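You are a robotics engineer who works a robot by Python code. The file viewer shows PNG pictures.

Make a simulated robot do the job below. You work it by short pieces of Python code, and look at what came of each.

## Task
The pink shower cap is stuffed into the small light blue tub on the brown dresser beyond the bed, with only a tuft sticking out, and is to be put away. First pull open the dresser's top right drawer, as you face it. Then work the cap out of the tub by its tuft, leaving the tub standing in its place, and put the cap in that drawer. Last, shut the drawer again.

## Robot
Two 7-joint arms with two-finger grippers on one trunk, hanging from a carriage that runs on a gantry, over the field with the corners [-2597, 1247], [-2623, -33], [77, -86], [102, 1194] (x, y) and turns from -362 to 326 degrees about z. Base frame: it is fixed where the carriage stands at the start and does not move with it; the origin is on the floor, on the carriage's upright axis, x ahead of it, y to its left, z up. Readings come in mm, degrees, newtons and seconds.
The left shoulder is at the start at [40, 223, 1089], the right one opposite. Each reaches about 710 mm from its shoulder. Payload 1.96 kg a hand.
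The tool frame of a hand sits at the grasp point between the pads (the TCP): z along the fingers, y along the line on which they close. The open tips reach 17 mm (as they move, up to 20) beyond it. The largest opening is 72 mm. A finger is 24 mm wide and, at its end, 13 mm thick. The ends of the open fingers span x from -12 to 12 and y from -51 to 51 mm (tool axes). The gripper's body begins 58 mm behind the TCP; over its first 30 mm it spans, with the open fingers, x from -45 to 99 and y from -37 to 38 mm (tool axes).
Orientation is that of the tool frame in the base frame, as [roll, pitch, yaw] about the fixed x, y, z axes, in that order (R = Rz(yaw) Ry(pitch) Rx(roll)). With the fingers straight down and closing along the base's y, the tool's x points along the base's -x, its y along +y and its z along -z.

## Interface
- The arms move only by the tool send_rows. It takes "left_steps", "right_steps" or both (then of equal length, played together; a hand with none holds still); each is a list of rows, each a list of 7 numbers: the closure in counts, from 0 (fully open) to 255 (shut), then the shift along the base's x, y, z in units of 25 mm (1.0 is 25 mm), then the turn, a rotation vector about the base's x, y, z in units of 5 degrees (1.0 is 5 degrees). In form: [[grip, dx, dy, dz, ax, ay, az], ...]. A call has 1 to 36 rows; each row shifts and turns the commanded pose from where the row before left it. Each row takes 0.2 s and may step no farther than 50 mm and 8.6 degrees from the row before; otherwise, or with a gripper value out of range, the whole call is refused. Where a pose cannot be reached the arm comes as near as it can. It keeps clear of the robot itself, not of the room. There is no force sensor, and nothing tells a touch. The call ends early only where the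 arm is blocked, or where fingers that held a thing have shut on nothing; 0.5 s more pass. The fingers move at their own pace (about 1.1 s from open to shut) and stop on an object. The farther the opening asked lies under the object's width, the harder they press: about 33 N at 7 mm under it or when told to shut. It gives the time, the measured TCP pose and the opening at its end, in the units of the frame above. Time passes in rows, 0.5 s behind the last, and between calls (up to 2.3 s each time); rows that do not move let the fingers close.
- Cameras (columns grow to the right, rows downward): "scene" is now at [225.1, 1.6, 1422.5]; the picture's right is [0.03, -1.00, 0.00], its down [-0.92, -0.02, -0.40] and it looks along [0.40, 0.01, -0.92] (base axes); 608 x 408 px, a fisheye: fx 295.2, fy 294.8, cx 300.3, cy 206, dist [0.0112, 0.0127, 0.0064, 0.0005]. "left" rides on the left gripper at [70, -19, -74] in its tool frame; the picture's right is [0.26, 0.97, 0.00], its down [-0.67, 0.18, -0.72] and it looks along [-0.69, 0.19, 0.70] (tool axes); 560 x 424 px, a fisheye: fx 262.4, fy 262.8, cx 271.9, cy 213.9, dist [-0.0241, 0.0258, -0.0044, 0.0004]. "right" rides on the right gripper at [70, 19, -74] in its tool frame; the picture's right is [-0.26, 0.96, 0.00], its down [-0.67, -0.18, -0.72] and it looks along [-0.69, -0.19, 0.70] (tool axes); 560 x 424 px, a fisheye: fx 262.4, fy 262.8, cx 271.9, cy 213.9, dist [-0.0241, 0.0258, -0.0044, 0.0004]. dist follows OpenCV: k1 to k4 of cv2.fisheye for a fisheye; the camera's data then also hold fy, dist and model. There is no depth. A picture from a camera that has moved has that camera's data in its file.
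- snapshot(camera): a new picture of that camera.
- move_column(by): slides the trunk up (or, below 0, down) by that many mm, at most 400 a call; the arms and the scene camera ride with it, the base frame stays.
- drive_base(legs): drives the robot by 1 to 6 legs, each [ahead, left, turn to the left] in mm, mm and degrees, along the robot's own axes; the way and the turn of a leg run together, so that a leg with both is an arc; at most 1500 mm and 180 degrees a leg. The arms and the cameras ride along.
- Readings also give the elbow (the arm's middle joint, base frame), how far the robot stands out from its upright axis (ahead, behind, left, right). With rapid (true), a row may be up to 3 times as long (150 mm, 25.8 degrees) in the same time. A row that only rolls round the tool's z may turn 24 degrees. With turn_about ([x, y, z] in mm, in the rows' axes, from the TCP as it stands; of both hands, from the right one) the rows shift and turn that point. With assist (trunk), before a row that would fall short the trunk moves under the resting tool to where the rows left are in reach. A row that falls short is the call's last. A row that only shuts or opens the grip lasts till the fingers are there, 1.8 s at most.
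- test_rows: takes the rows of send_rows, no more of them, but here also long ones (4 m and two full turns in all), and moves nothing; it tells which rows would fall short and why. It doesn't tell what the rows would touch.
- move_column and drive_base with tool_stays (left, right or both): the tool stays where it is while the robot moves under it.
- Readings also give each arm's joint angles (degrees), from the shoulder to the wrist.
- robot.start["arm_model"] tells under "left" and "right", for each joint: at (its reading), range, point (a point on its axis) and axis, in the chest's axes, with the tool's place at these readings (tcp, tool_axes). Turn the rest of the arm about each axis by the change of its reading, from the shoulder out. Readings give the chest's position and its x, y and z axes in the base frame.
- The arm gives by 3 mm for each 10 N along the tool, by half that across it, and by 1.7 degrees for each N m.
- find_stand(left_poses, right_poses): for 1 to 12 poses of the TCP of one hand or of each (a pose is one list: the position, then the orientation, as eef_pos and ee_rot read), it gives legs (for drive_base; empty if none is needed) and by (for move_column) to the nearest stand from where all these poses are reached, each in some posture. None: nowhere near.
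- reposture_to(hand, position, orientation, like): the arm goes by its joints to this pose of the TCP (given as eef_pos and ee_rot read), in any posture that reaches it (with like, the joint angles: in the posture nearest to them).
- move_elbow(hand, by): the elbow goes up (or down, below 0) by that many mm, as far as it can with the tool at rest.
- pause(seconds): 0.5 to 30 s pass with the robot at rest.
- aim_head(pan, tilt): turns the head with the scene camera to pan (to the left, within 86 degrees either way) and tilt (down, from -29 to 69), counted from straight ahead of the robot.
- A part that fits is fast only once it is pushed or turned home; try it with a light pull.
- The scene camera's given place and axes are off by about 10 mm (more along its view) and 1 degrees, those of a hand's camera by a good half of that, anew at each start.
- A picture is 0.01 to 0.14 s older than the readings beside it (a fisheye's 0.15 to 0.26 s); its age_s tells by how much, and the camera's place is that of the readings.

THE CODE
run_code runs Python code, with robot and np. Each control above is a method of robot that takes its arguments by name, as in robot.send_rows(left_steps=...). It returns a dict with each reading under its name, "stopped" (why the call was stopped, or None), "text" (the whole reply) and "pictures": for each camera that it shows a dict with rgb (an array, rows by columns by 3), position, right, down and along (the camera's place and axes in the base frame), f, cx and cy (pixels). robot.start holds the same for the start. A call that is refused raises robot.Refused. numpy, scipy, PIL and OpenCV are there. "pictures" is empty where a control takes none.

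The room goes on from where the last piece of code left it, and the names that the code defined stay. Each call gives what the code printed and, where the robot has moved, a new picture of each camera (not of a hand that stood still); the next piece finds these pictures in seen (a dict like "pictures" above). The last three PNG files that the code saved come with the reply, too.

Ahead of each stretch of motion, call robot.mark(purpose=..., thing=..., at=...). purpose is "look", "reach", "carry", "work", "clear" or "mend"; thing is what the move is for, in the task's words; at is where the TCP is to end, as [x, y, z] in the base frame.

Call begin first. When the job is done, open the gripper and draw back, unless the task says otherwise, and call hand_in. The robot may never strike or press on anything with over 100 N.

Request:
begin()

```text
The code runs in /workdir/runs/start0.
t: 0.0
left_eef_pos: [430.4, 119.8, 1241.5]
left_ee_rot: [180.0, 0.0, -180.0]
left_finger_gap: 71.7
left_joint angles: [151.1, -9.1, 11.1, 41.1, 7.5, -109.0, 6.9]
left_elbow: [188.3, 172.7, 1302.1]
right_eef_pos: [423.7, -194.4, 1209.4]
right_ee_rot: [-179.9, 0.0, 180.0]
right_finger_gap: 71.9
right_joint angles: [158.0, -5.9, 4.2, 60.3, 28.2, -98.3, -21.8]
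right_elbow: [162.3, -195.6, 1318.7]
trunk travel left (down, up): [-412.0, 428.0]
robot x, y, heading: [-2.2, -0.6, -0.1]
stands out: [475.0, 94.0, 281.0, 279.0]
chest position: [-0.1, -0.5, 1089.0]
chest axes: [[1.0, 0.0, 0.0], [0.0, 1.0, 0.0], [0.0, 0.0, 1.0]]
head pan, tilt: [1.5, 66.3]
at 0 s; pictures: scene, right, left
```

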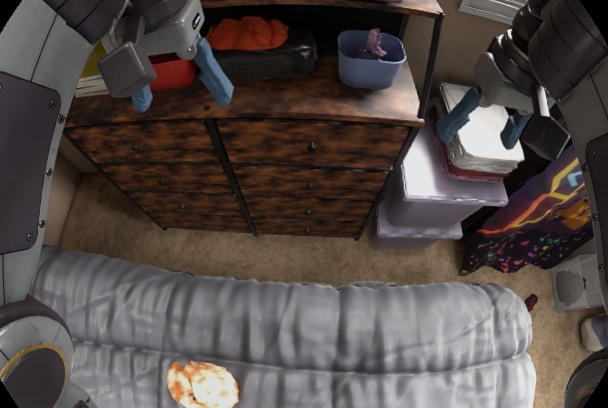

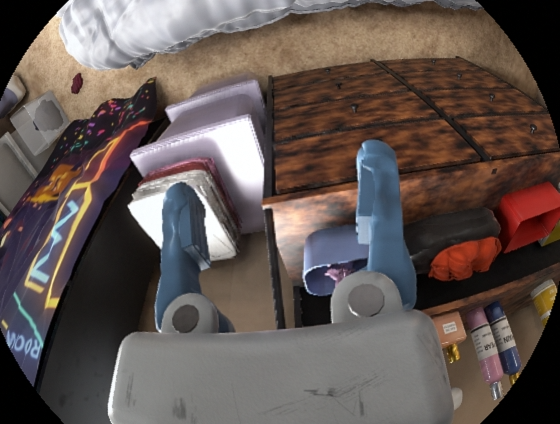

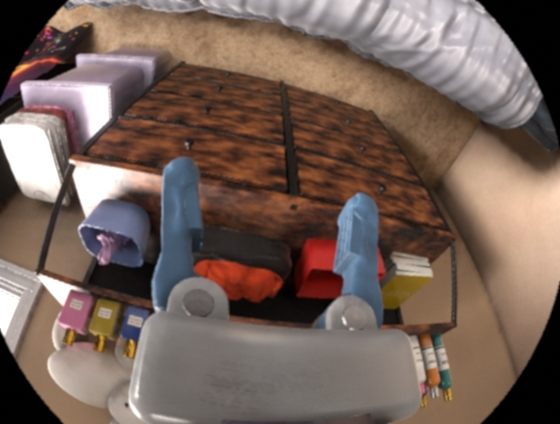

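```python
import numpy as np, cv2, json
from PIL import Image
from scipy.spatial.transform import Rotation as Rot
S=robot.start
print(S.keys())
for k,v in S.items():
    if k not in('pictures','text'): print(k,v)
for c,p in S['pictures'].items():
    print(c,{k:v for k,v in p.items() if k!='rgb'})
    Image.fromarray(p['rgb']).resize((p['rgb'].shape[1]*2,p['rgb'].shape[0]*2),Image.LANCZOS).save(f'{c}0.png')
P0=S['pictures']
```

```text
dict_keys(['stopped', 'text', 't', 'left_eef_pos', 'left_ee_rot', 'left_finger_gap', 'left_joint angles', 'left_elbow', 'right_eef_pos', 'right_ee_rot', 'right_finger_gap', 'right_joint angles', 'right_elbow', 'trunk travel left (down, up)', 'robot x, y, heading', 'stands out', 'chest position', 'chest axes', 'head pan, tilt', 'pictures', 'arm_model'])
stopped None
t 0.0
left_eef_pos [430.4, 119.8, 1241.5]
left_ee_rot [180.0, 0.0, -180.0]
left_finger_gap 71.7
left_joint angles [151.1, -9.1, 11.1, 41.1, 7.5, -109.0, 6.9]
left_elbow [188.3, 172.7, 1302.1]
right_eef_pos [423.7, -194.4, 1209.4]
right_ee_rot [-179.9, 0.0, 180.0]
right_finger_gap 71.9
right_joint angles [158.0, -5.9, 4.2, 60.3, 28.2, -98.3, -21.8]
right_elbow [162.3, -195.6, 1318.7]
trunk travel left (down, up) [-412.0, 428.0]
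robot x, y, heading [-2.2, -0.6, -0.1]
stands out [475.0, 94.0, 281.0, 279.0]
chest position [-0.1, -0.5, 1089.0]
chest axes [[1.0, 0.0, 0.0], [0.0, 1.0, 0.0], [0.0, 0.0, 1.0]]
head pan, tilt [1.5, 66.3]
arm_model {'left': {'at': [151.13, -9.08, 11.07, 41.08, 7.52, -109.02, 6.93], 'range': [[-66.0, 170.0], [-23.0, 147.0], [-147.0, 147.0], [2.0, 144.0], [-84.0, 84.0], [-115.0, 115.0], [-172.0, 172.0]], 'point': [[40.0, 157.9, 0.0], [40.0, 222.7, 0.0], [77.3, 210.3, 67.6], [187.7, 176.3, 211.5], [365.3, 127.7, 303.6], [430.4, 119.8, 326.3], [430.4, 119.8, 271.3]], 'axis': [[0.0, -1.0, 0.0], [-0.8757, 0.0, 0.4828], [-0.4767, 0.1578, -0.8648], [0.2429, 0.9691, 0.0429], [-0.3236, 0.0392, 0.9454], [-0.121, -0.9926, -0.0002], [-0.0001, -0.0002, 1.0]], 'slides': [False, False, False, False, False, False, False], 'tcp': [430.4, 119.8, 153.3], 'tool_axes': [[-1.0, 0.0004, -0.0001], [0.0004, 1.0, 0.0002], [0.0001, 0.0002, -1.0]]}, 'right': {'at': [158.01, -5.94, 4.21, 60.26, 28.22, -98.3, -21.81], 'range': [[-66.0, 170.0], [-23.0, 147.0], [-147.0, 147.0], [2.0, 144.0], [-84.0, 84.0], [-115.0, 115.0], [-172.0, 172.0]], 'point': [[40.0, -157.9, 0.0], [40.0, -222.7, 0.0], [69.1, -214.6, 72.1], [162.6, -193.7, 229.8], [359.9, -168.8, 283.2], [423.7, -194.3, 293.2], [423.7, -194.3, 238.2]], 'axis': [[0.0, -1.0, 0.0], [0.9273, 0.0, -0.3744], [0.3724, 0.1035, 0.9223], [-0.1067, 0.992, -0.0682], [0.1341, -0.0536, -0.9895], [-0.3719, -0.9283, -0.0001], [0.0001, 0.0, -1.0]], 'slides': [False, False, False, False, False, False, False], 'tcp': [423.7, -194.3, 120.2], 'tool_axes': [[-1.0, 0.0003, -0.0001], [0.0003, 1.0, 0.0], [0.0001, 0.0, -1.0]]}}
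scene {'position': array([ 225.1,    1.6, 1422.5]), 'right': array([ 0.0257, -0.9997,  0.    ]), 'down': array([-0.9155, -0.0235, -0.4015]), 'along': array([ 0.4014,  0.0103, -0.9158]), 'f': 295.2, 'cx': 300.3, 'cy': 206.0, 'fy': 294.8, 'dist': array([0.0112, 0.0127, 0.0064, 0.0005]), 'model': 'fisheye', 'age_s': 0.207}
right {'position': array([ 353. , -176.1, 1283. ]), 'right': array([2.631e-01, 9.648e-01, 2.000e-04]), 'down': array([ 0.6744, -0.1841,  0.7151]), 'along': array([ 0.6899, -0.188 , -0.699 ]), 'f': 262.4, 'cx': 271.9, 'cy': 213.9, 'fy': 262.8, 'dist': array([-0.0241,  0.0258, -0.0044,  0.0004]), 'model': 'fisheye', 'age_s': 0.215}
left {'position': array([ 360.9,  101.9, 1315.6]), 'right': array([-2.605e-01,  9.655e-01,  7.000e-04]), 'down': array([0.6742, 0.1814, 0.7159]), 'along': array([ 0.6911,  0.187 , -0.6982]), 'f': 262.4, 'cx': 271.9, 'cy': 213.9, 'fy': 262.8, 'dist': array([-0.0241,  0.0258, -0.0044,  0.0004]), 'model': 'fisheye', 'age_s': 0.213}
at 0 s; pictures: scene0.png, right0.png, left0.png
```

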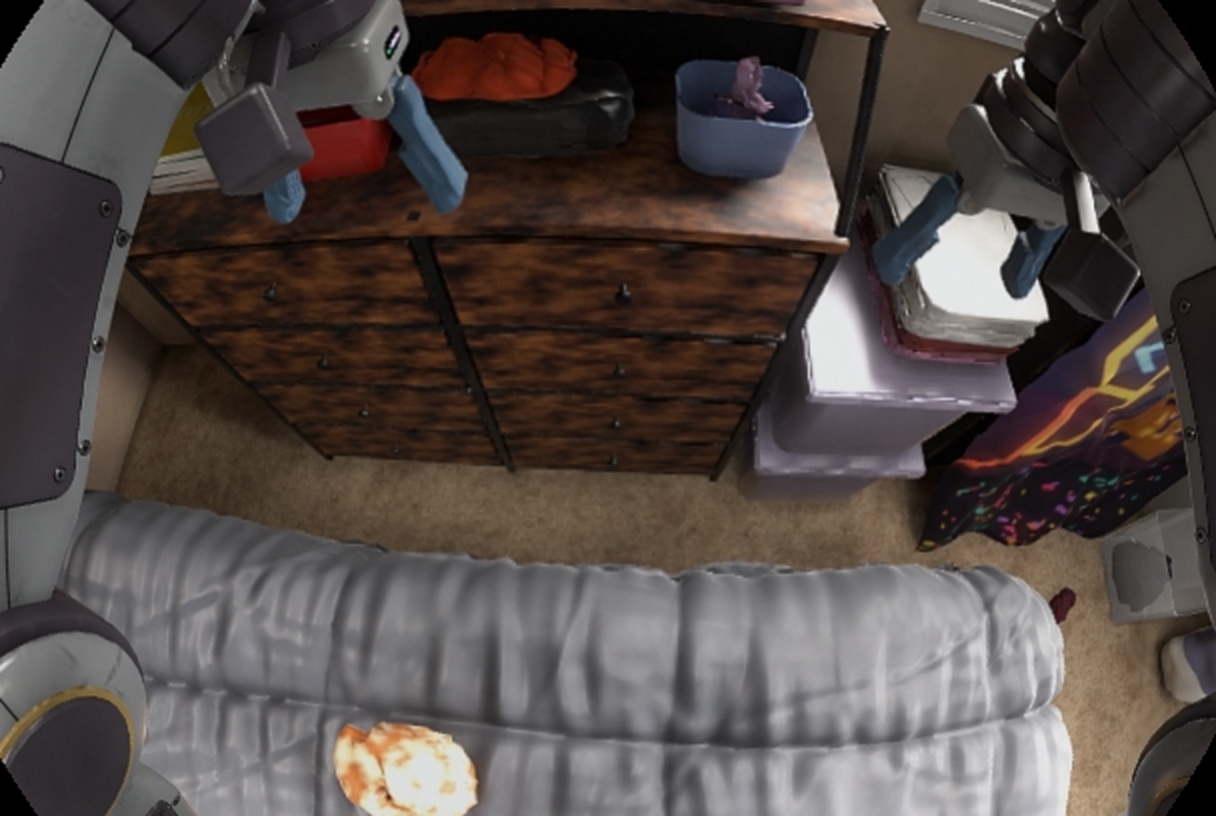

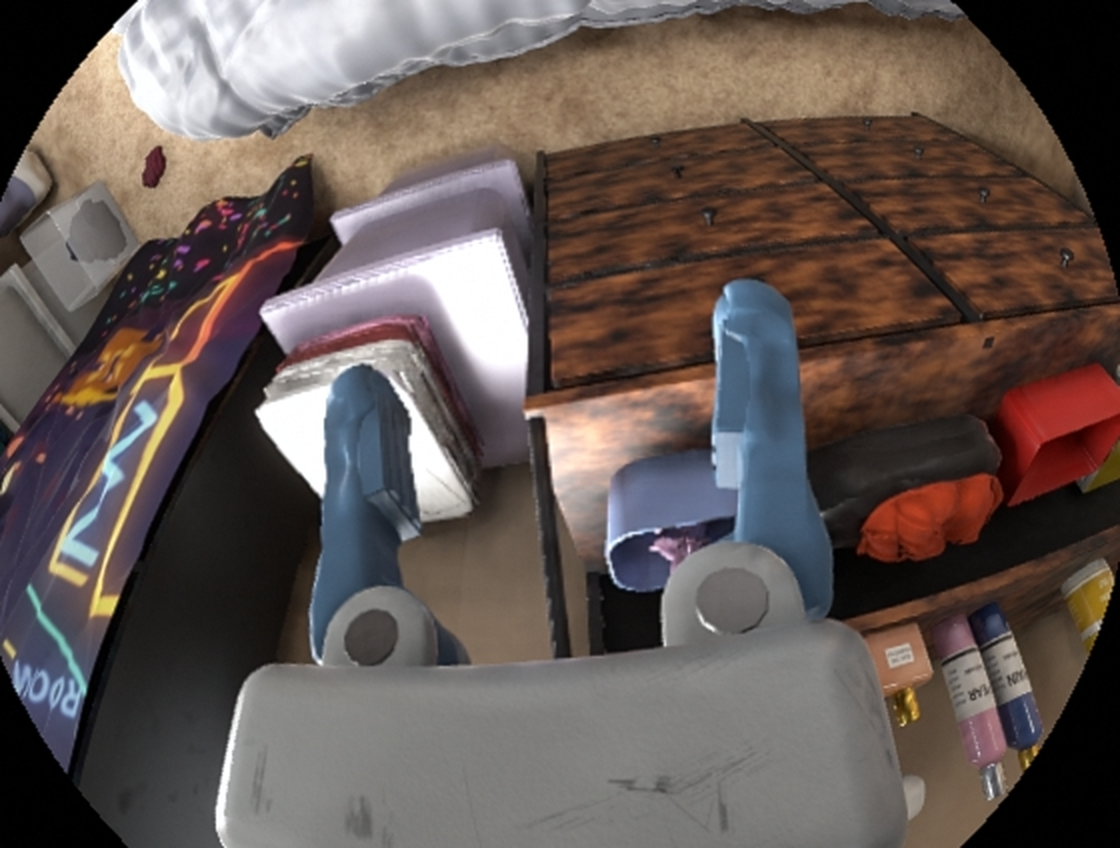

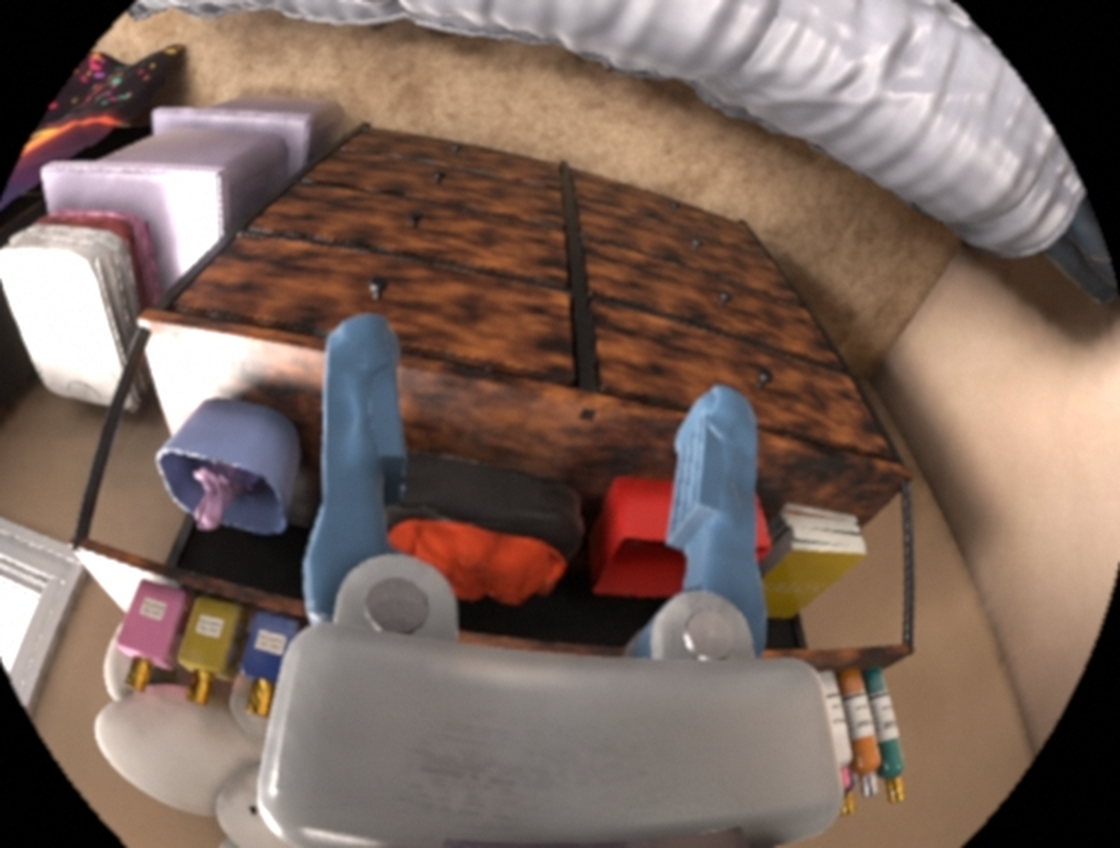

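```python
def ray(p,u,v):
    K=np.array([[p['f'],0,p['cx']],[0,p.get('fy',p['f']),p['cy']],[0,0,1.]])
    d=np.array(p['dist'],float)
    x=(u-p['cx'])/p['f']; y=(v-p['cy'])/p.get('fy',p['f'])
    td=np.hypot(x,y); t=td
    for _ in range(30):
        f=t*(1+d[0]*t**2+d[1]*t**4+d[2]*t**6+d[3]*t**8)-td
        fp=1+3*d[0]*t**2+5*d[1]*t**4+7*d[2]*t**6+9*d[3]*t**8
        t-=f/fp
    s=np.sin(t)/max(td,1e-9)
    r=np.array(p['right'])*x*s+np.array(p['down'])*y*s+np.array(p['along'])*np.cos(t)
    return np.array(p['position'],float), r/np.linalg.norm(r)
def proj(p,X):
    X=np.atleast_2d(np.array(X,float))-np.array(p['position'])
    x=X@np.array(p['right']);y=X@np.array(p['down']);z=X@np.array(p['along'])
    r=np.hypot(x,y);t=np.arctan2(r,z);d=p['dist']
    td=t*(1+d[0]*t**2+d[1]*t**4+d[2]*t**6+d[3]*t**8)
    s=td/np.maximum(r,1e-9)
    return np.stack([p['cx']+p['f']*x*s,p['cy']+p.get('fy',p['f'])*y*s],1)
def tri(obs):
    A=np.zeros((3,3));b=np.zeros(3);rs=[]
    for p,u,v in obs:
        o,r=ray(p,u,v);M=np.eye(3)-np.outer(r,r);A+=M;b+=M@o;rs.append((o,r))
    X=np.linalg.solve(A,b)
    return np.round(X,1),[round(float(np.linalg.norm(np.cross(X-o,r))),1) for o,r in rs]
def onz(p,u,v,z):
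    o,r=ray(p,u,v);return np.round(o+r*(z-o[2])/r[2],1)
def onplane(p,u,v,X0,n):
    o,r=ray(p,u,v);n=np.array(n,float);return np.round(o+r*((np.array(X0)-o)@n)/(r@n),1)
def crop(p,x0,y0,x1,y1,name,s=6,gamma=0.7,grid=10,pts=None):
    im=p['rgb'][y0:y1,x0:x1]
    im=(255*(im/255.)**gamma).astype(np.uint8)
    im=cv2.resize(im,None,fx=s,fy=s,interpolation=cv2.INTER_CUBIC).copy()
    if grid:
        for x in range((x0//grid+1)*grid,x1,grid):
            X=int((x-x0+.5)*s);cv2.line(im,(X,0),(X,8),(0,255,0),1);cv2.putText(im,str(x),(X-12,20),0,0.38,(0,255,0),1)
            for y in range((y0//grid+1)*grid,y1,grid):
                cv2.circle(im,(X,int((y-y0+.5)*s)),1,(0,255,0),-1)
        for y in range((y0//grid+1)*grid,y1,grid):
            Y=int((y-y0+.5)*s);cv2.line(im,(0,Y),(8,Y),(0,255,0),1);cv2.putText(im,str(y),(10,Y+4),0,0.38,(0,255,0),1)
    if pts is not None:
        for u,v in proj(p,pts):
            cv2.circle(im,(int((u-x0+.5)*s),int((v-y0+.5)*s)),2,(255,255,0),-1)
    Image.fromarray(im).save(name)
crop(P0['scene'],290,0,460,165,'a.png',s=6)
crop(P0['left'],25,125,215,300,'b.png',s=6)
crop(P0['right'],245,90,395,335,'c.png',s=5)
```

```text
at 0 s; pictures: a.png, b.png, c.png
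```

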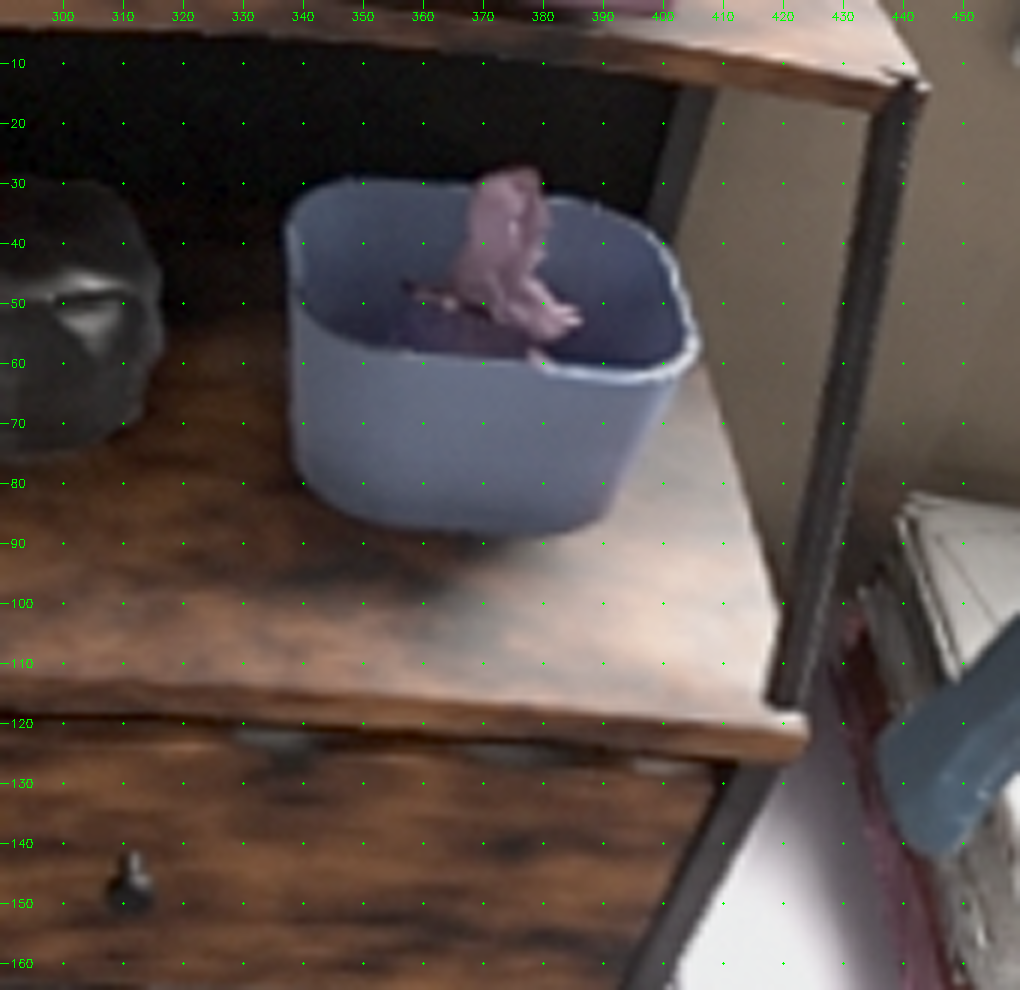

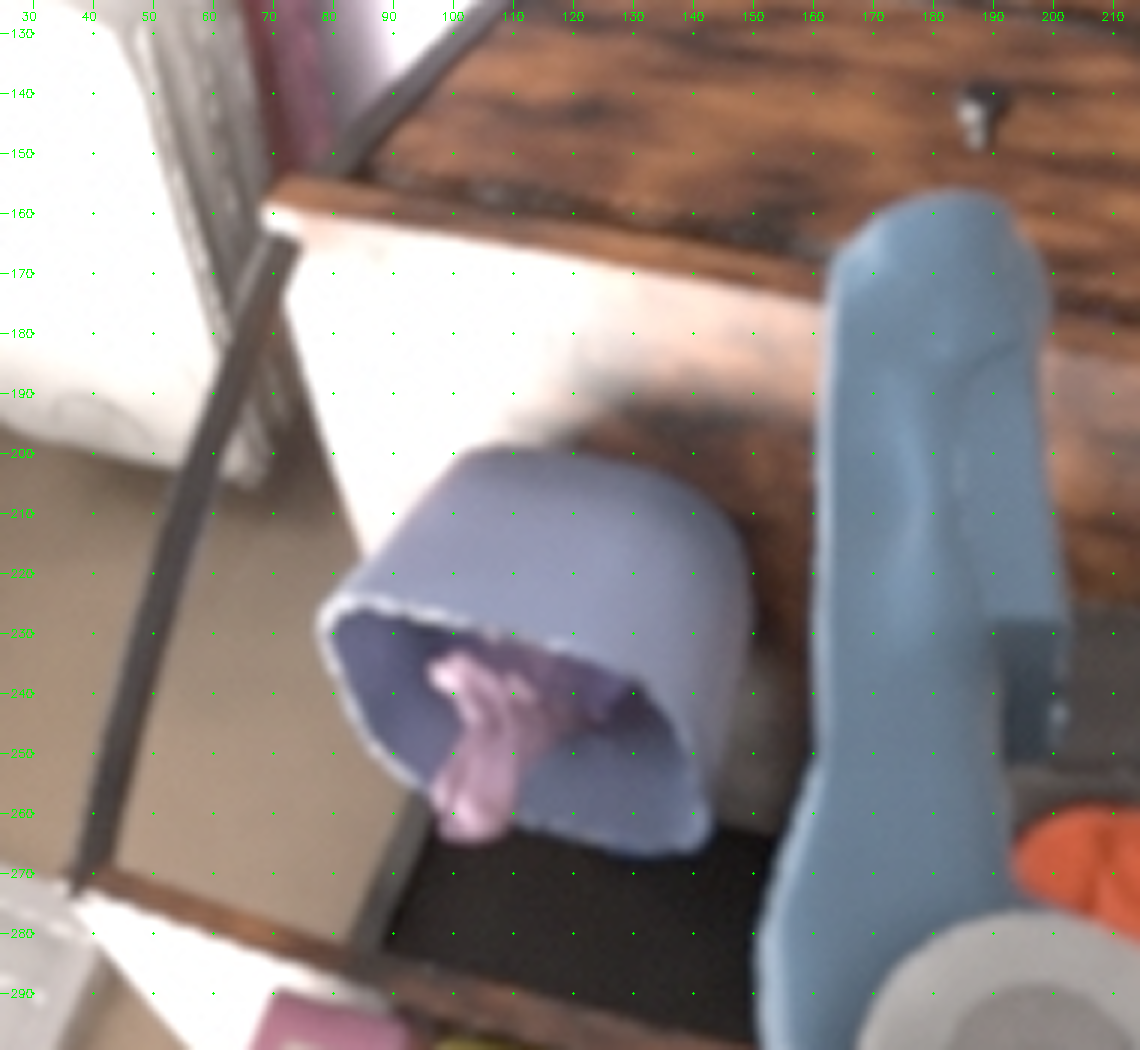

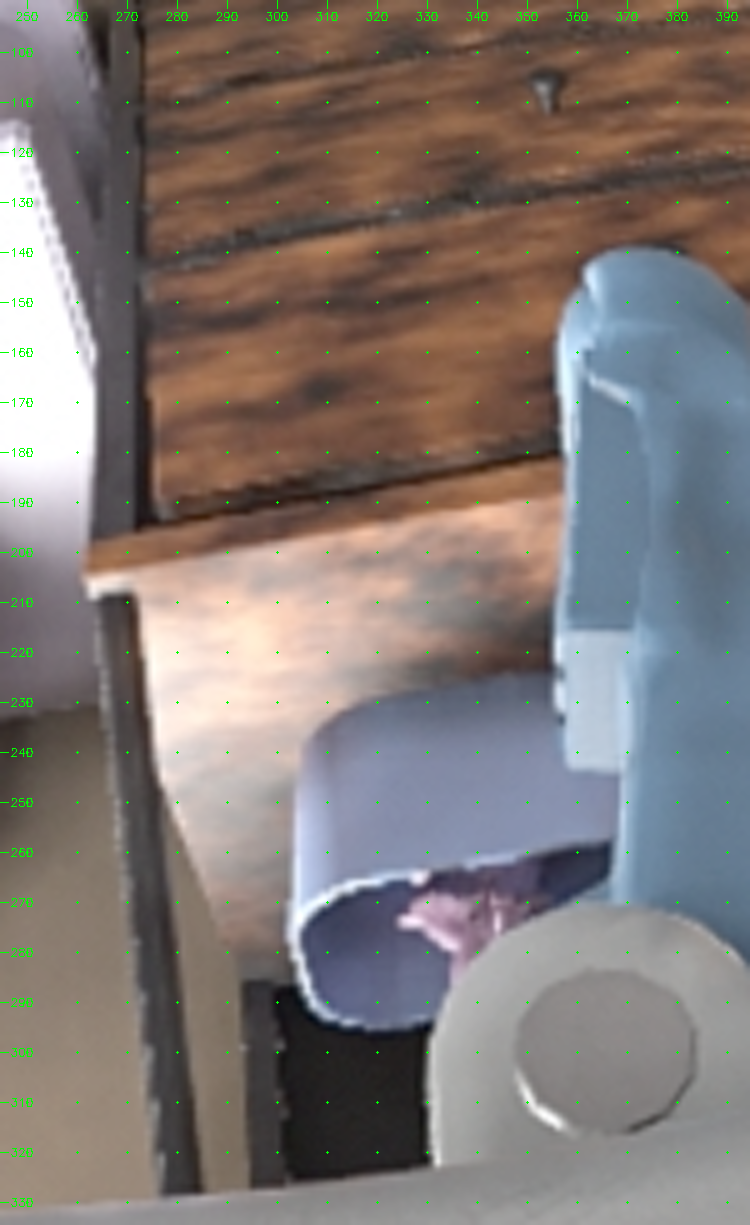

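```python
s,l,r=P0['scene'],P0['left'],P0['right']
print('top FR corner',tri([(s,424,119.5),(l,68,159.5),(r,261.5,204.5)]))
print('shelf FR corner',tri([(s,444.5,14),(l,35.5,273)]))
print('knob TR',tri([(s,311,148),(l,188.5,142)]))
print('knob TR root',tri([(s,311.7,142),(l,187,149)]))
print('knob 2R',tri([(s,309.5,185.5),(l,207.5,108),(r,354,106)]))
print('knob TL',tri([(s,135,147),(l,382,187.5),(r,533,127.5)]))
print('knob 2L',tri([(s,162,181),(l,362,148),(r,491.5,96)]))
print('square on top',tri([(s,206.5,108),(l,293,207),(r,494,171)]))
print('tuft top',tri([(s,375,29),(l,103,263)]))
print('tuft spur',tri([(s,386,53),(l,96,236),(r,324,274)]))
print('foot R',tri([(s,357.5,239),(l,181.5,62.5),(r,270,76)]))
print('foot M',tri([(s,255.5,235),(l,281.5,81),(r,372,60)]))
crop(s,40,90,260,245,'a.png',s=5)
crop(l,260,70,475,340,'b.png',s=4)
crop(r,350,40,560,340,'c.png',s=4)
```

```text
top FR corner (array([ 722. , -301. ,  880.8]), [8.4, 11.9, 4.4])
shelf FR corner (array([ 858.7, -310.5, 1119.7]), [11.0, 11.0])
knob TR (array([725.8, -19.5, 726.6]), [11.6, 11.6])
knob TR root (array([743.8, -20.9, 732.4]), [12.1, 12.1])
knob 2R (array([700.6, -13.1, 541.3]), [12.4, 14.9, 4.8])
knob TL (array([696.9, 511. , 782.7]), [10.6, 7.4, 3.2])
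knob 2L (array([701.5, 516.6, 560. ]), [12.0, 10.5, 2.7])
square on top (array([720.7, 246.9, 906.4]), [11.1, 9.3, 1.8])
tuft top (array([ 882.2, -161.2, 1034.4]), [10.5, 10.5])
tuft spur (array([ 853.8, -194.6,  985.6]), [12.7, 9.7, 3.2])
foot R (array([ 723.7, -290.7,  -87.6]), [23.5, 30.5, 9.6])
foot M (array([732.4, 262.7, -94.1]), [20.4, 19.8, 5.1])
at 0 s; pictures: a.png, b.png, c.png
```

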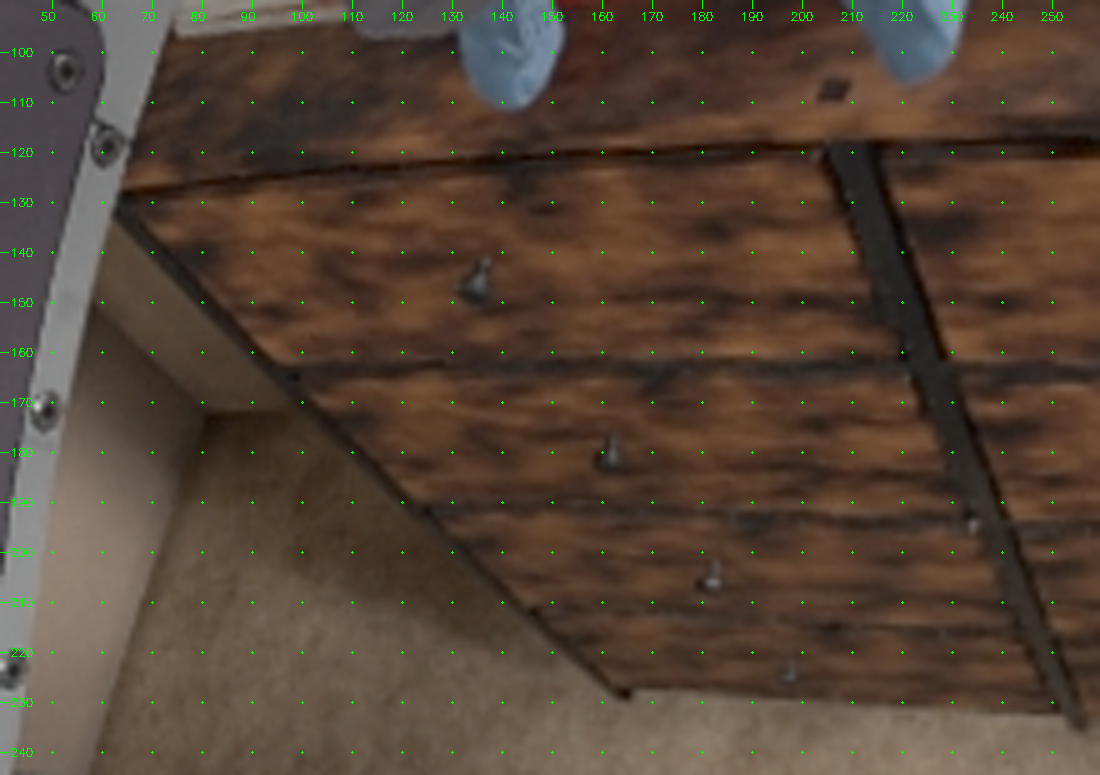

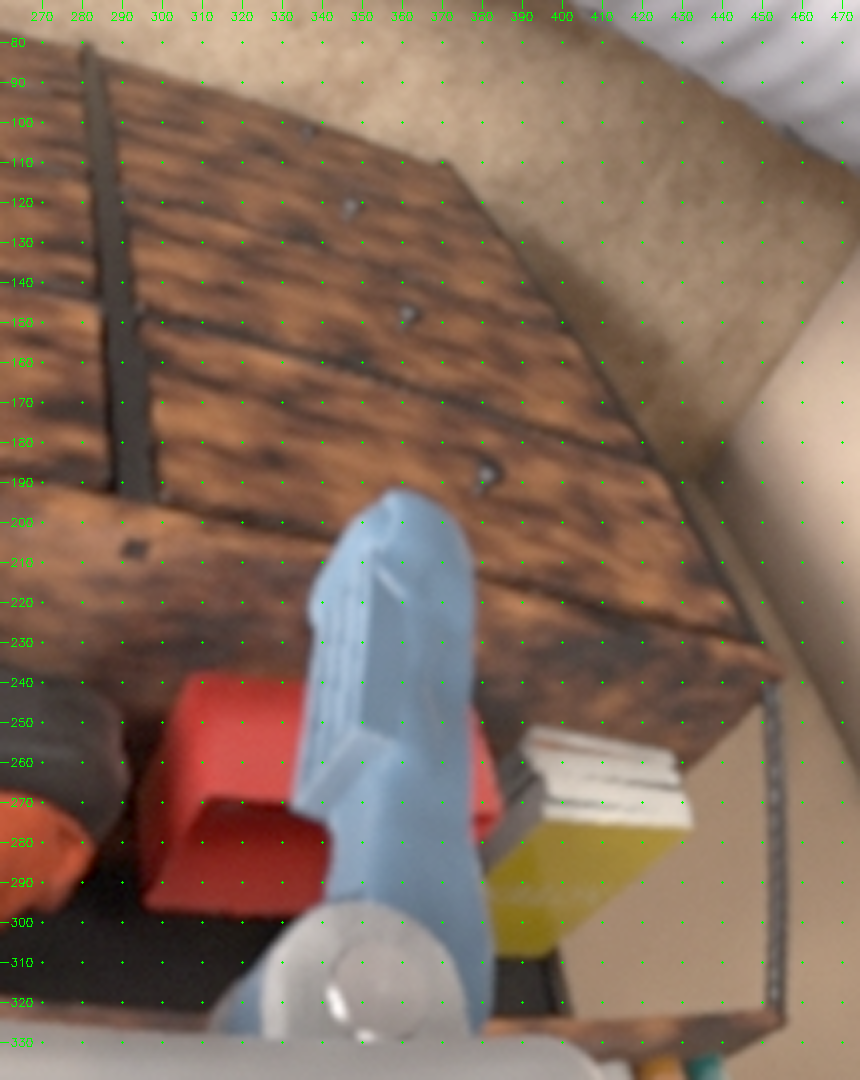

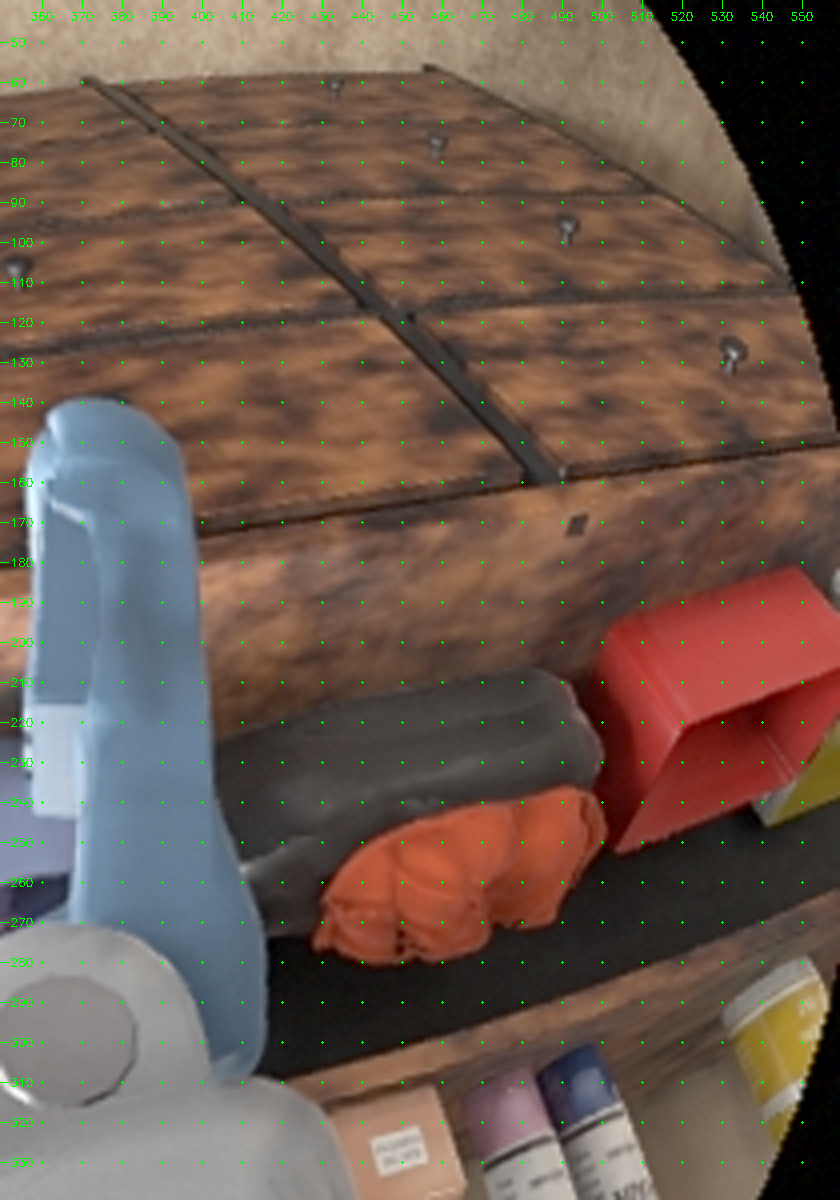

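```python
crop(s,290,130,560,320,'a.png',s=4)
crop(l,15,10,300,160,'b.png',s=4)
crop(r,60,45,380,185,'c.png',s=4)
```

```text
at 0 s; pictures: a.png, b.png, c.png
```

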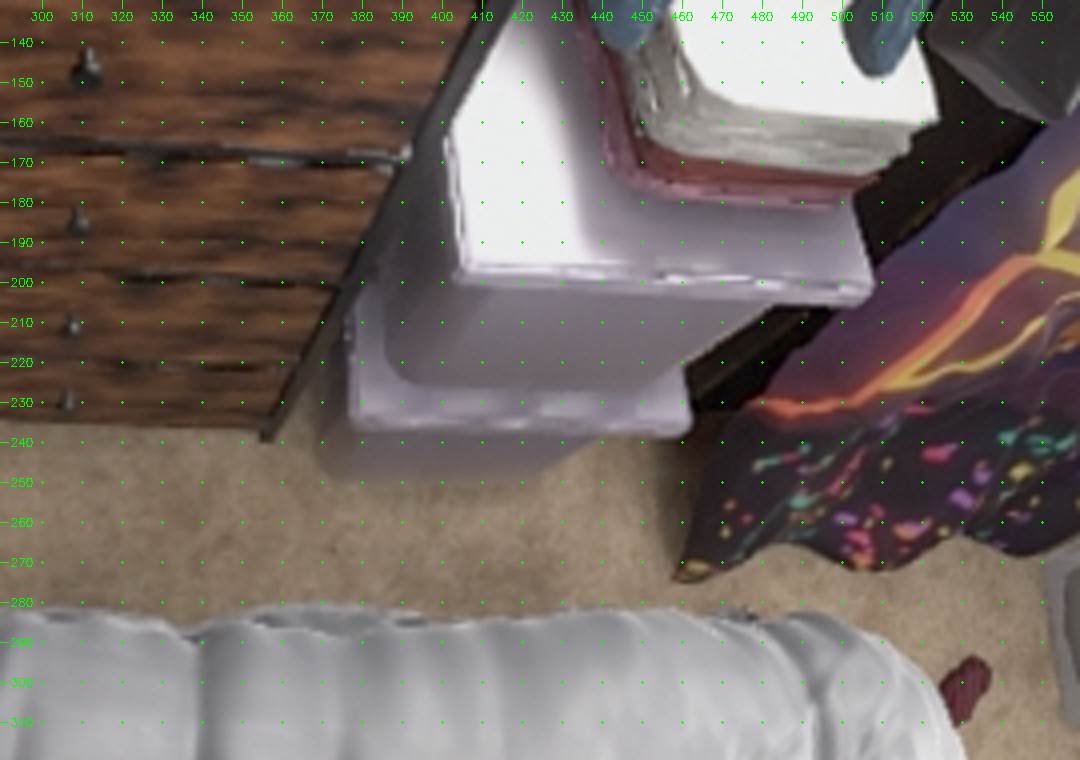

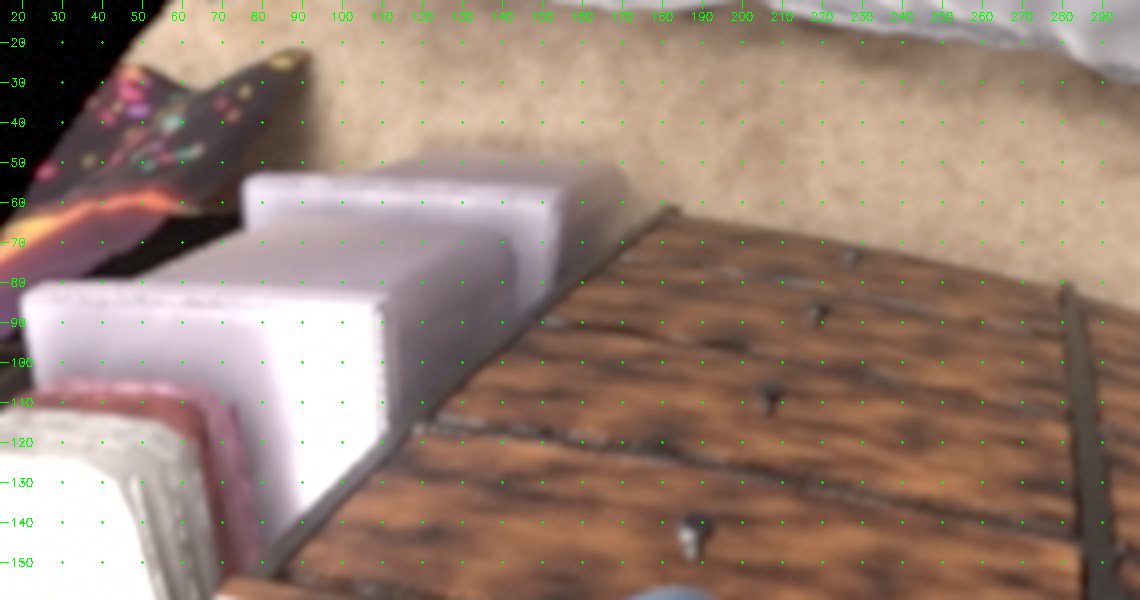

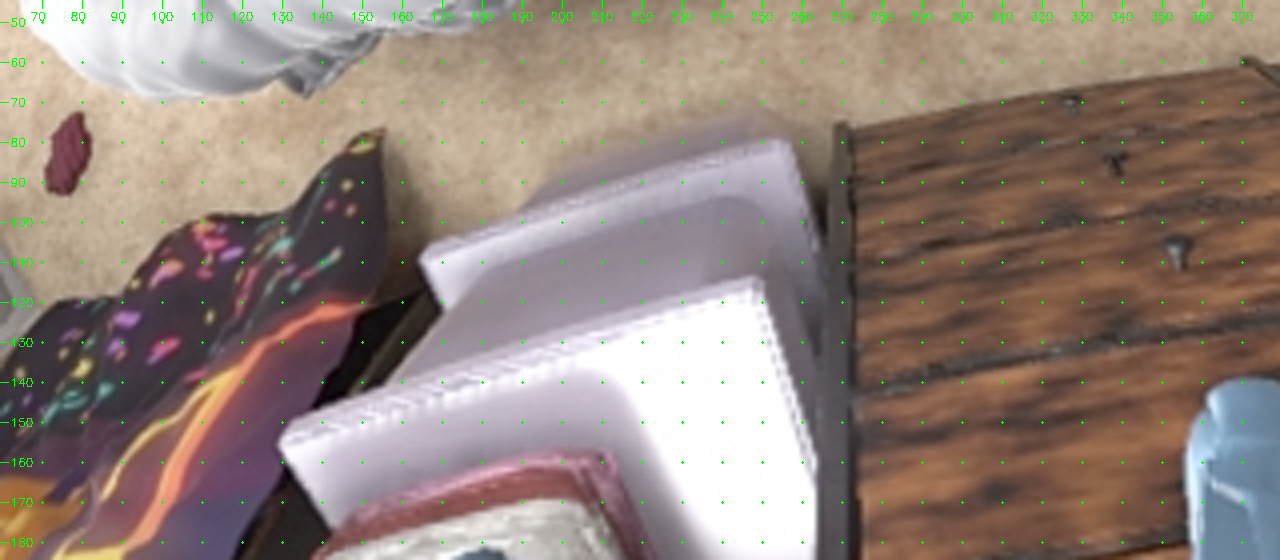

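```python
from scipy.optimize import least_squares
PICS={'s0':('scene',s),'l0':('left',l),'r0':('right',r)}
OBS={
'topFR':[('s0',424,119.5),('l0',68,159.5),('r0',261.5,204.5)],
'shelfFR':[('s0',444.5,14),('l0',35.5,273)],
'k1R':[('s0',311,147.7),('l0',188,142)],
'k2R':[('s0',309,185.3),('l0',207,108),('r0',354,106)],
'k3R':[('s0',307.6,211.3),('l0',219,87.3),('r0',338.3,84)],
'k4R':[('s0',306.5,230.3),('l0',227.7,73.3),('r0',327.5,69.5)],
'k1L':[('s0',134.5,147),('l0',382,187.5),('r0',533,127)],
'k2L':[('s0',161.5,181.3),('l0',362,148),('r0',491.5,96)],
'k3L':[('s0',181.5,206),('l0',347.5,121),('r0',458.5,75)],
'k4L':[('s0',197.5,224.5),('l0',337,102),('r0',433.5,61)],
'fL':[('s0',164.5,229),('l0',371.5,109.5),('r0',456,56)],
'fM':[('s0',255.5,235),('l0',281.5,80.5),('r0',371.5,59)],
'fR':[('s0',356,239.5),('l0',182.5,61.3),('r0',270,75.3)],
'sq':[('s0',206.3,107.7),('l0',293,207),('r0',493.7,170.6)],
'spur':[('s0',386,53),('l0',96,236),('r0',324,274)],
'tuft':[('s0',375,29),('l0',103,263)],
'yel':[('s0',463.5,271.3),('l0',85.3,24.7),('r0',150,80.5)],
'pink':[('s0',523.7,242.3),('l0',25.7,52.3),('r0',100,131.7)],
'grn':[('s0',489.7,254.7),('l0',57.7,40),('r0',130,105.7)],
'sock':[('s0',531,302),('r0',76.5,83)],
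}
def corr(p,e):
    q=dict(p);B=np.stack([p['right'],p['down'],p['along']],1)
    U,_,Vt=np.linalg.svd(B);B=U@Vt
    B2=B@Rot.from_rotvec(np.radians(e[:3])).as_matrix()
    q['right'],q['down'],q['along']=B2.T;q['position']=np.array(p['position'])+B@e[3:]
    return q
CAMS=['scene','left','right'];SIG={'scene':[.7]*3+[7,7,12],'left':[.45]*3+[4,4,6],'right':[.45]*3+[4,4,6]}
E={c:np.zeros(6) for c in CAMS}
def cons(X):
    o=[X[k][2]/4 for k in('fL','fM','fR')]+[(X['topFR'][2]-X['sq'][2])/3]
    for i in '1234': o.append((X['k'+i+'R'][2]-X['k'+i+'L'][2])/8)
    return o
def BA(cons=cons,verbose=True):
    global E,XX
    names=list(OBS)
    X0=[tri([(corr(PICS[k][1],E[PICS[k][0]]),u,v) for k,u,v in OBS[n]])[0] for n in names]
    def res(z):
        e={c:z[6*i:6*i+6] for i,c in enumerate(CAMS)};X=dict(zip(names,z[18:].reshape(-1,3)))
        C={k:corr(p,e[c]) for k,(c,p) in PICS.items()};o=[]
        for n in names:
            for k,u,v in OBS[n]: o+=list((proj(C[k],X[n])[0]-[u,v])/.6)
        for c in CAMS:o+=list(e[c]/SIG[c])
        return np.array(o+cons(X))
    R=least_squares(res,np.r_[np.concatenate([E[c] for c in CAMS]),np.ravel(X0)],loss='soft_l1',f_scale=2,x_scale='jac')
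    E={c:R.x[6*i:6*i+6] for i,c in enumerate(CAMS)};XX=dict(zip(names,R.x[18:].reshape(-1,3)))
    if verbose:
        for c in CAMS:print(c,E[c].round(2))
        for n in names:print(n,XX[n].round(1),[round(float(np.linalg.norm(proj(corr(PICS[k][1],E[PICS[k][0]]),XX[n])[0]-[u,v])),1) for k,u,v in OBS[n]])
BA()
def C(k): return corr(PICS[k][1],E[PICS[k][0]])
```

```text
scene [ 0.82 -0.13 -0.06  3.16 -3.38  3.17]
left [ 0.46 -0.55  0.6   0.08 -3.3  -9.06]
right [-0.12  0.39 -0.2   3.01  2.    3.76]
topFR [ 690.1 -282.   918.5] [1.1, 0.3, 0.5]
shelfFR [ 822.8 -295.3 1137.8] [0.5, 0.4]
k1R [676.2 -15.9 803.6] [0.2, 0.2]
k2R [680.  -15.4 590.5] [0.3, 0.2, 0.2]
k3R [680.9 -15.2 380.1] [0.2, 0.0, 0.2]
k4R [679.6 -14.3 171.4] [0.2, 0.2, 0.0]
k1L [686.8 493.5 802.3] [0.1, 0.1, 0.1]
k2L [689.6 495.9 591.2] [0.2, 0.2, 0.1]
k3L [690.6 498.  379. ] [0.4, 0.2, 0.2]
k4L [689.4 497.9 172.1] [0.1, 0.2, 0.2]
fL [ 7.159e+02  7.593e+02 -6.000e-01] [0.4, 0.6, 0.6]
fM [707.  242.4  -0. ] [0.2, 0.1, 0.2]
fR [ 6.979e+02 -2.713e+02  2.000e-01] [0.3, 0.4, 0.1]
sq [712.5 238.4 918.9] [0.3, 0.2, 0.1]
spur [ 822.  -187.4 1009. ] [0.5, 0.4, 0.9]
tuft [ 850.7 -156.4 1054.9] [0.0, 0.0]
yel [ 510.9 -852.3   23.3] [0.1, 0.2, 0.2]
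pink [  616.6 -1193.7   165.3] [0.4, 0.4, 0.4]
grn [ 569.4 -963.1  130. ] [0.3, 0.1, 0.3]
sock [  305.4 -1316.1     3.1] [0.8, 0.7]
at 0 s; pictures: none, as the robot has not moved
```

```python
RIM={'s0':[(350,29.5),(360,29.7),(385,33),(393,36),(400,42),(403,49),(405,56),(403,60.5),(396,62.5),(388,62),(380,61),(370,59.5),(358,58),(349,56),(342,52),(338.5,46),(337.5,38),(340,33),(344,30.7)],
'l0':[(78.5,229),(81,225),(87,224.3),(96,226.5),(106,229.5),(120,233),(130,237),(136,243),(140,252),(142.5,261),(140,265.5),(133,266.5),(120,264.5),(111,262),(95,256),(87,249),(82,240)],
'r0':[(303.5,277),(306,271),(313,267.5),(322,265.3),(335,263),(350,260.3),(365,258),(304.5,286),(308,292.5),(315,295),(323,295.3)]}
def rim(z,n=720):
    cx,cy,cz,a,b,yaw,m=z;t=np.linspace(0,2*np.pi,n);rr=(np.abs(np.cos(t)/a)**m+np.abs(np.sin(t)/b)**m)**(-1/m);t=t+np.radians(yaw)
    return np.stack([cx+rr*np.cos(t),cy+rr*np.sin(t),0*t+cz],1)
def rres(z):
    o=[]
    for k,pts in RIM.items():
        c=C(k)
        for u,v in pts:
            oo,rr=ray(c,u,v);X=oo+rr*(z[2]-oo[2])/rr[2]
            d=X[:2]-z[:2];t=np.arctan2(d[1],d[0])-np.radians(z[5])
            o.append(np.linalg.norm(d)-(abs(np.cos(t)/z[3])**z[6]+abs(np.sin(t)/z[4])**z[6])**(-1/z[6]))
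    return o
R=least_squares(rres,[850,-155,1005,55,80,0,4]);TUB=R.x;print(TUB.round(1),np.std(R.fun))
c=C('s0')
print('tub base',[onz(c,u,v,918.5) for u,v in[(339,79),(348,86),(360,88),(372,89),(382,88.5),(390,85)]])
print('top front edge',[onz(c,u,v,918.5) for u,v in[(300,113),(360,115.3),(410,119.3)]])
print('shelf under front',[onplane(c,u,v,XX['shelfFR'],[1,-.019,0]) for u,v in[(300,4.7),(360,8.7),(410,14),(434,18)]])
print('shelf top front',[onz(c,u,v,1138) for u,v in[(360,4.5),(410,10),(434,13.5)]])
print('drawer face',[onplane(c,u,v,[700,-16,800],[1,-.019,0]) for u,v in[(217,121.5),(408,128),(390,168),(230,162),(311.7,142)]])
print('back post',onz(C('r0'),297,286,918.5))
crop(c,320,10,420,100,'a.png',s=10,pts=rim(TUB,40),gamma=.6)
crop(C('l0'),65,190,165,280,'b.png',s=10,pts=rim(TUB,40),gamma=.8)
```

```text
[ 840.  -151.9 1017.3   65.3   78.8   -1.1    3.6] 2.3813475032014617
tub base [array([814.8, -82.5, 918.5]), array([ 789.4, -103.7,  918.5]), array([ 784.7, -133.7,  918.5]), array([ 784.2, -164.3,  918.5]), array([ 789.3, -191. ,  918.5]), array([ 805.9, -214.9,  918.5])]
top front edge [array([690.5,  12.8, 918.5]), array([ 690.6, -124.7,  918.5]), array([ 689.9, -246.4,  918.5])]
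shelf under front [array([ 828.7,   16.2, 1119.3]), array([ 826.3, -109.8, 1117.9]), array([ 824.3, -219.3, 1120.7]), array([ 823.2, -275.3, 1121.4])]
shelf top front [array([ 806.4, -104.9, 1138. ]), array([ 809.2, -211.4, 1138. ]), array([ 812.2, -266.8, 1138. ])]
drawer face [array([704.5, 220.2, 874.4]), array([ 695.5, -254.3,  879.6]), array([ 695.4, -256.9,  689.4]), array([704.6, 225.2, 686.2]), array([700. , -17.4, 795.9])]
back post [1025.5 -275.3  918.5]
at 0 s; pictures: a.png, b.png
```

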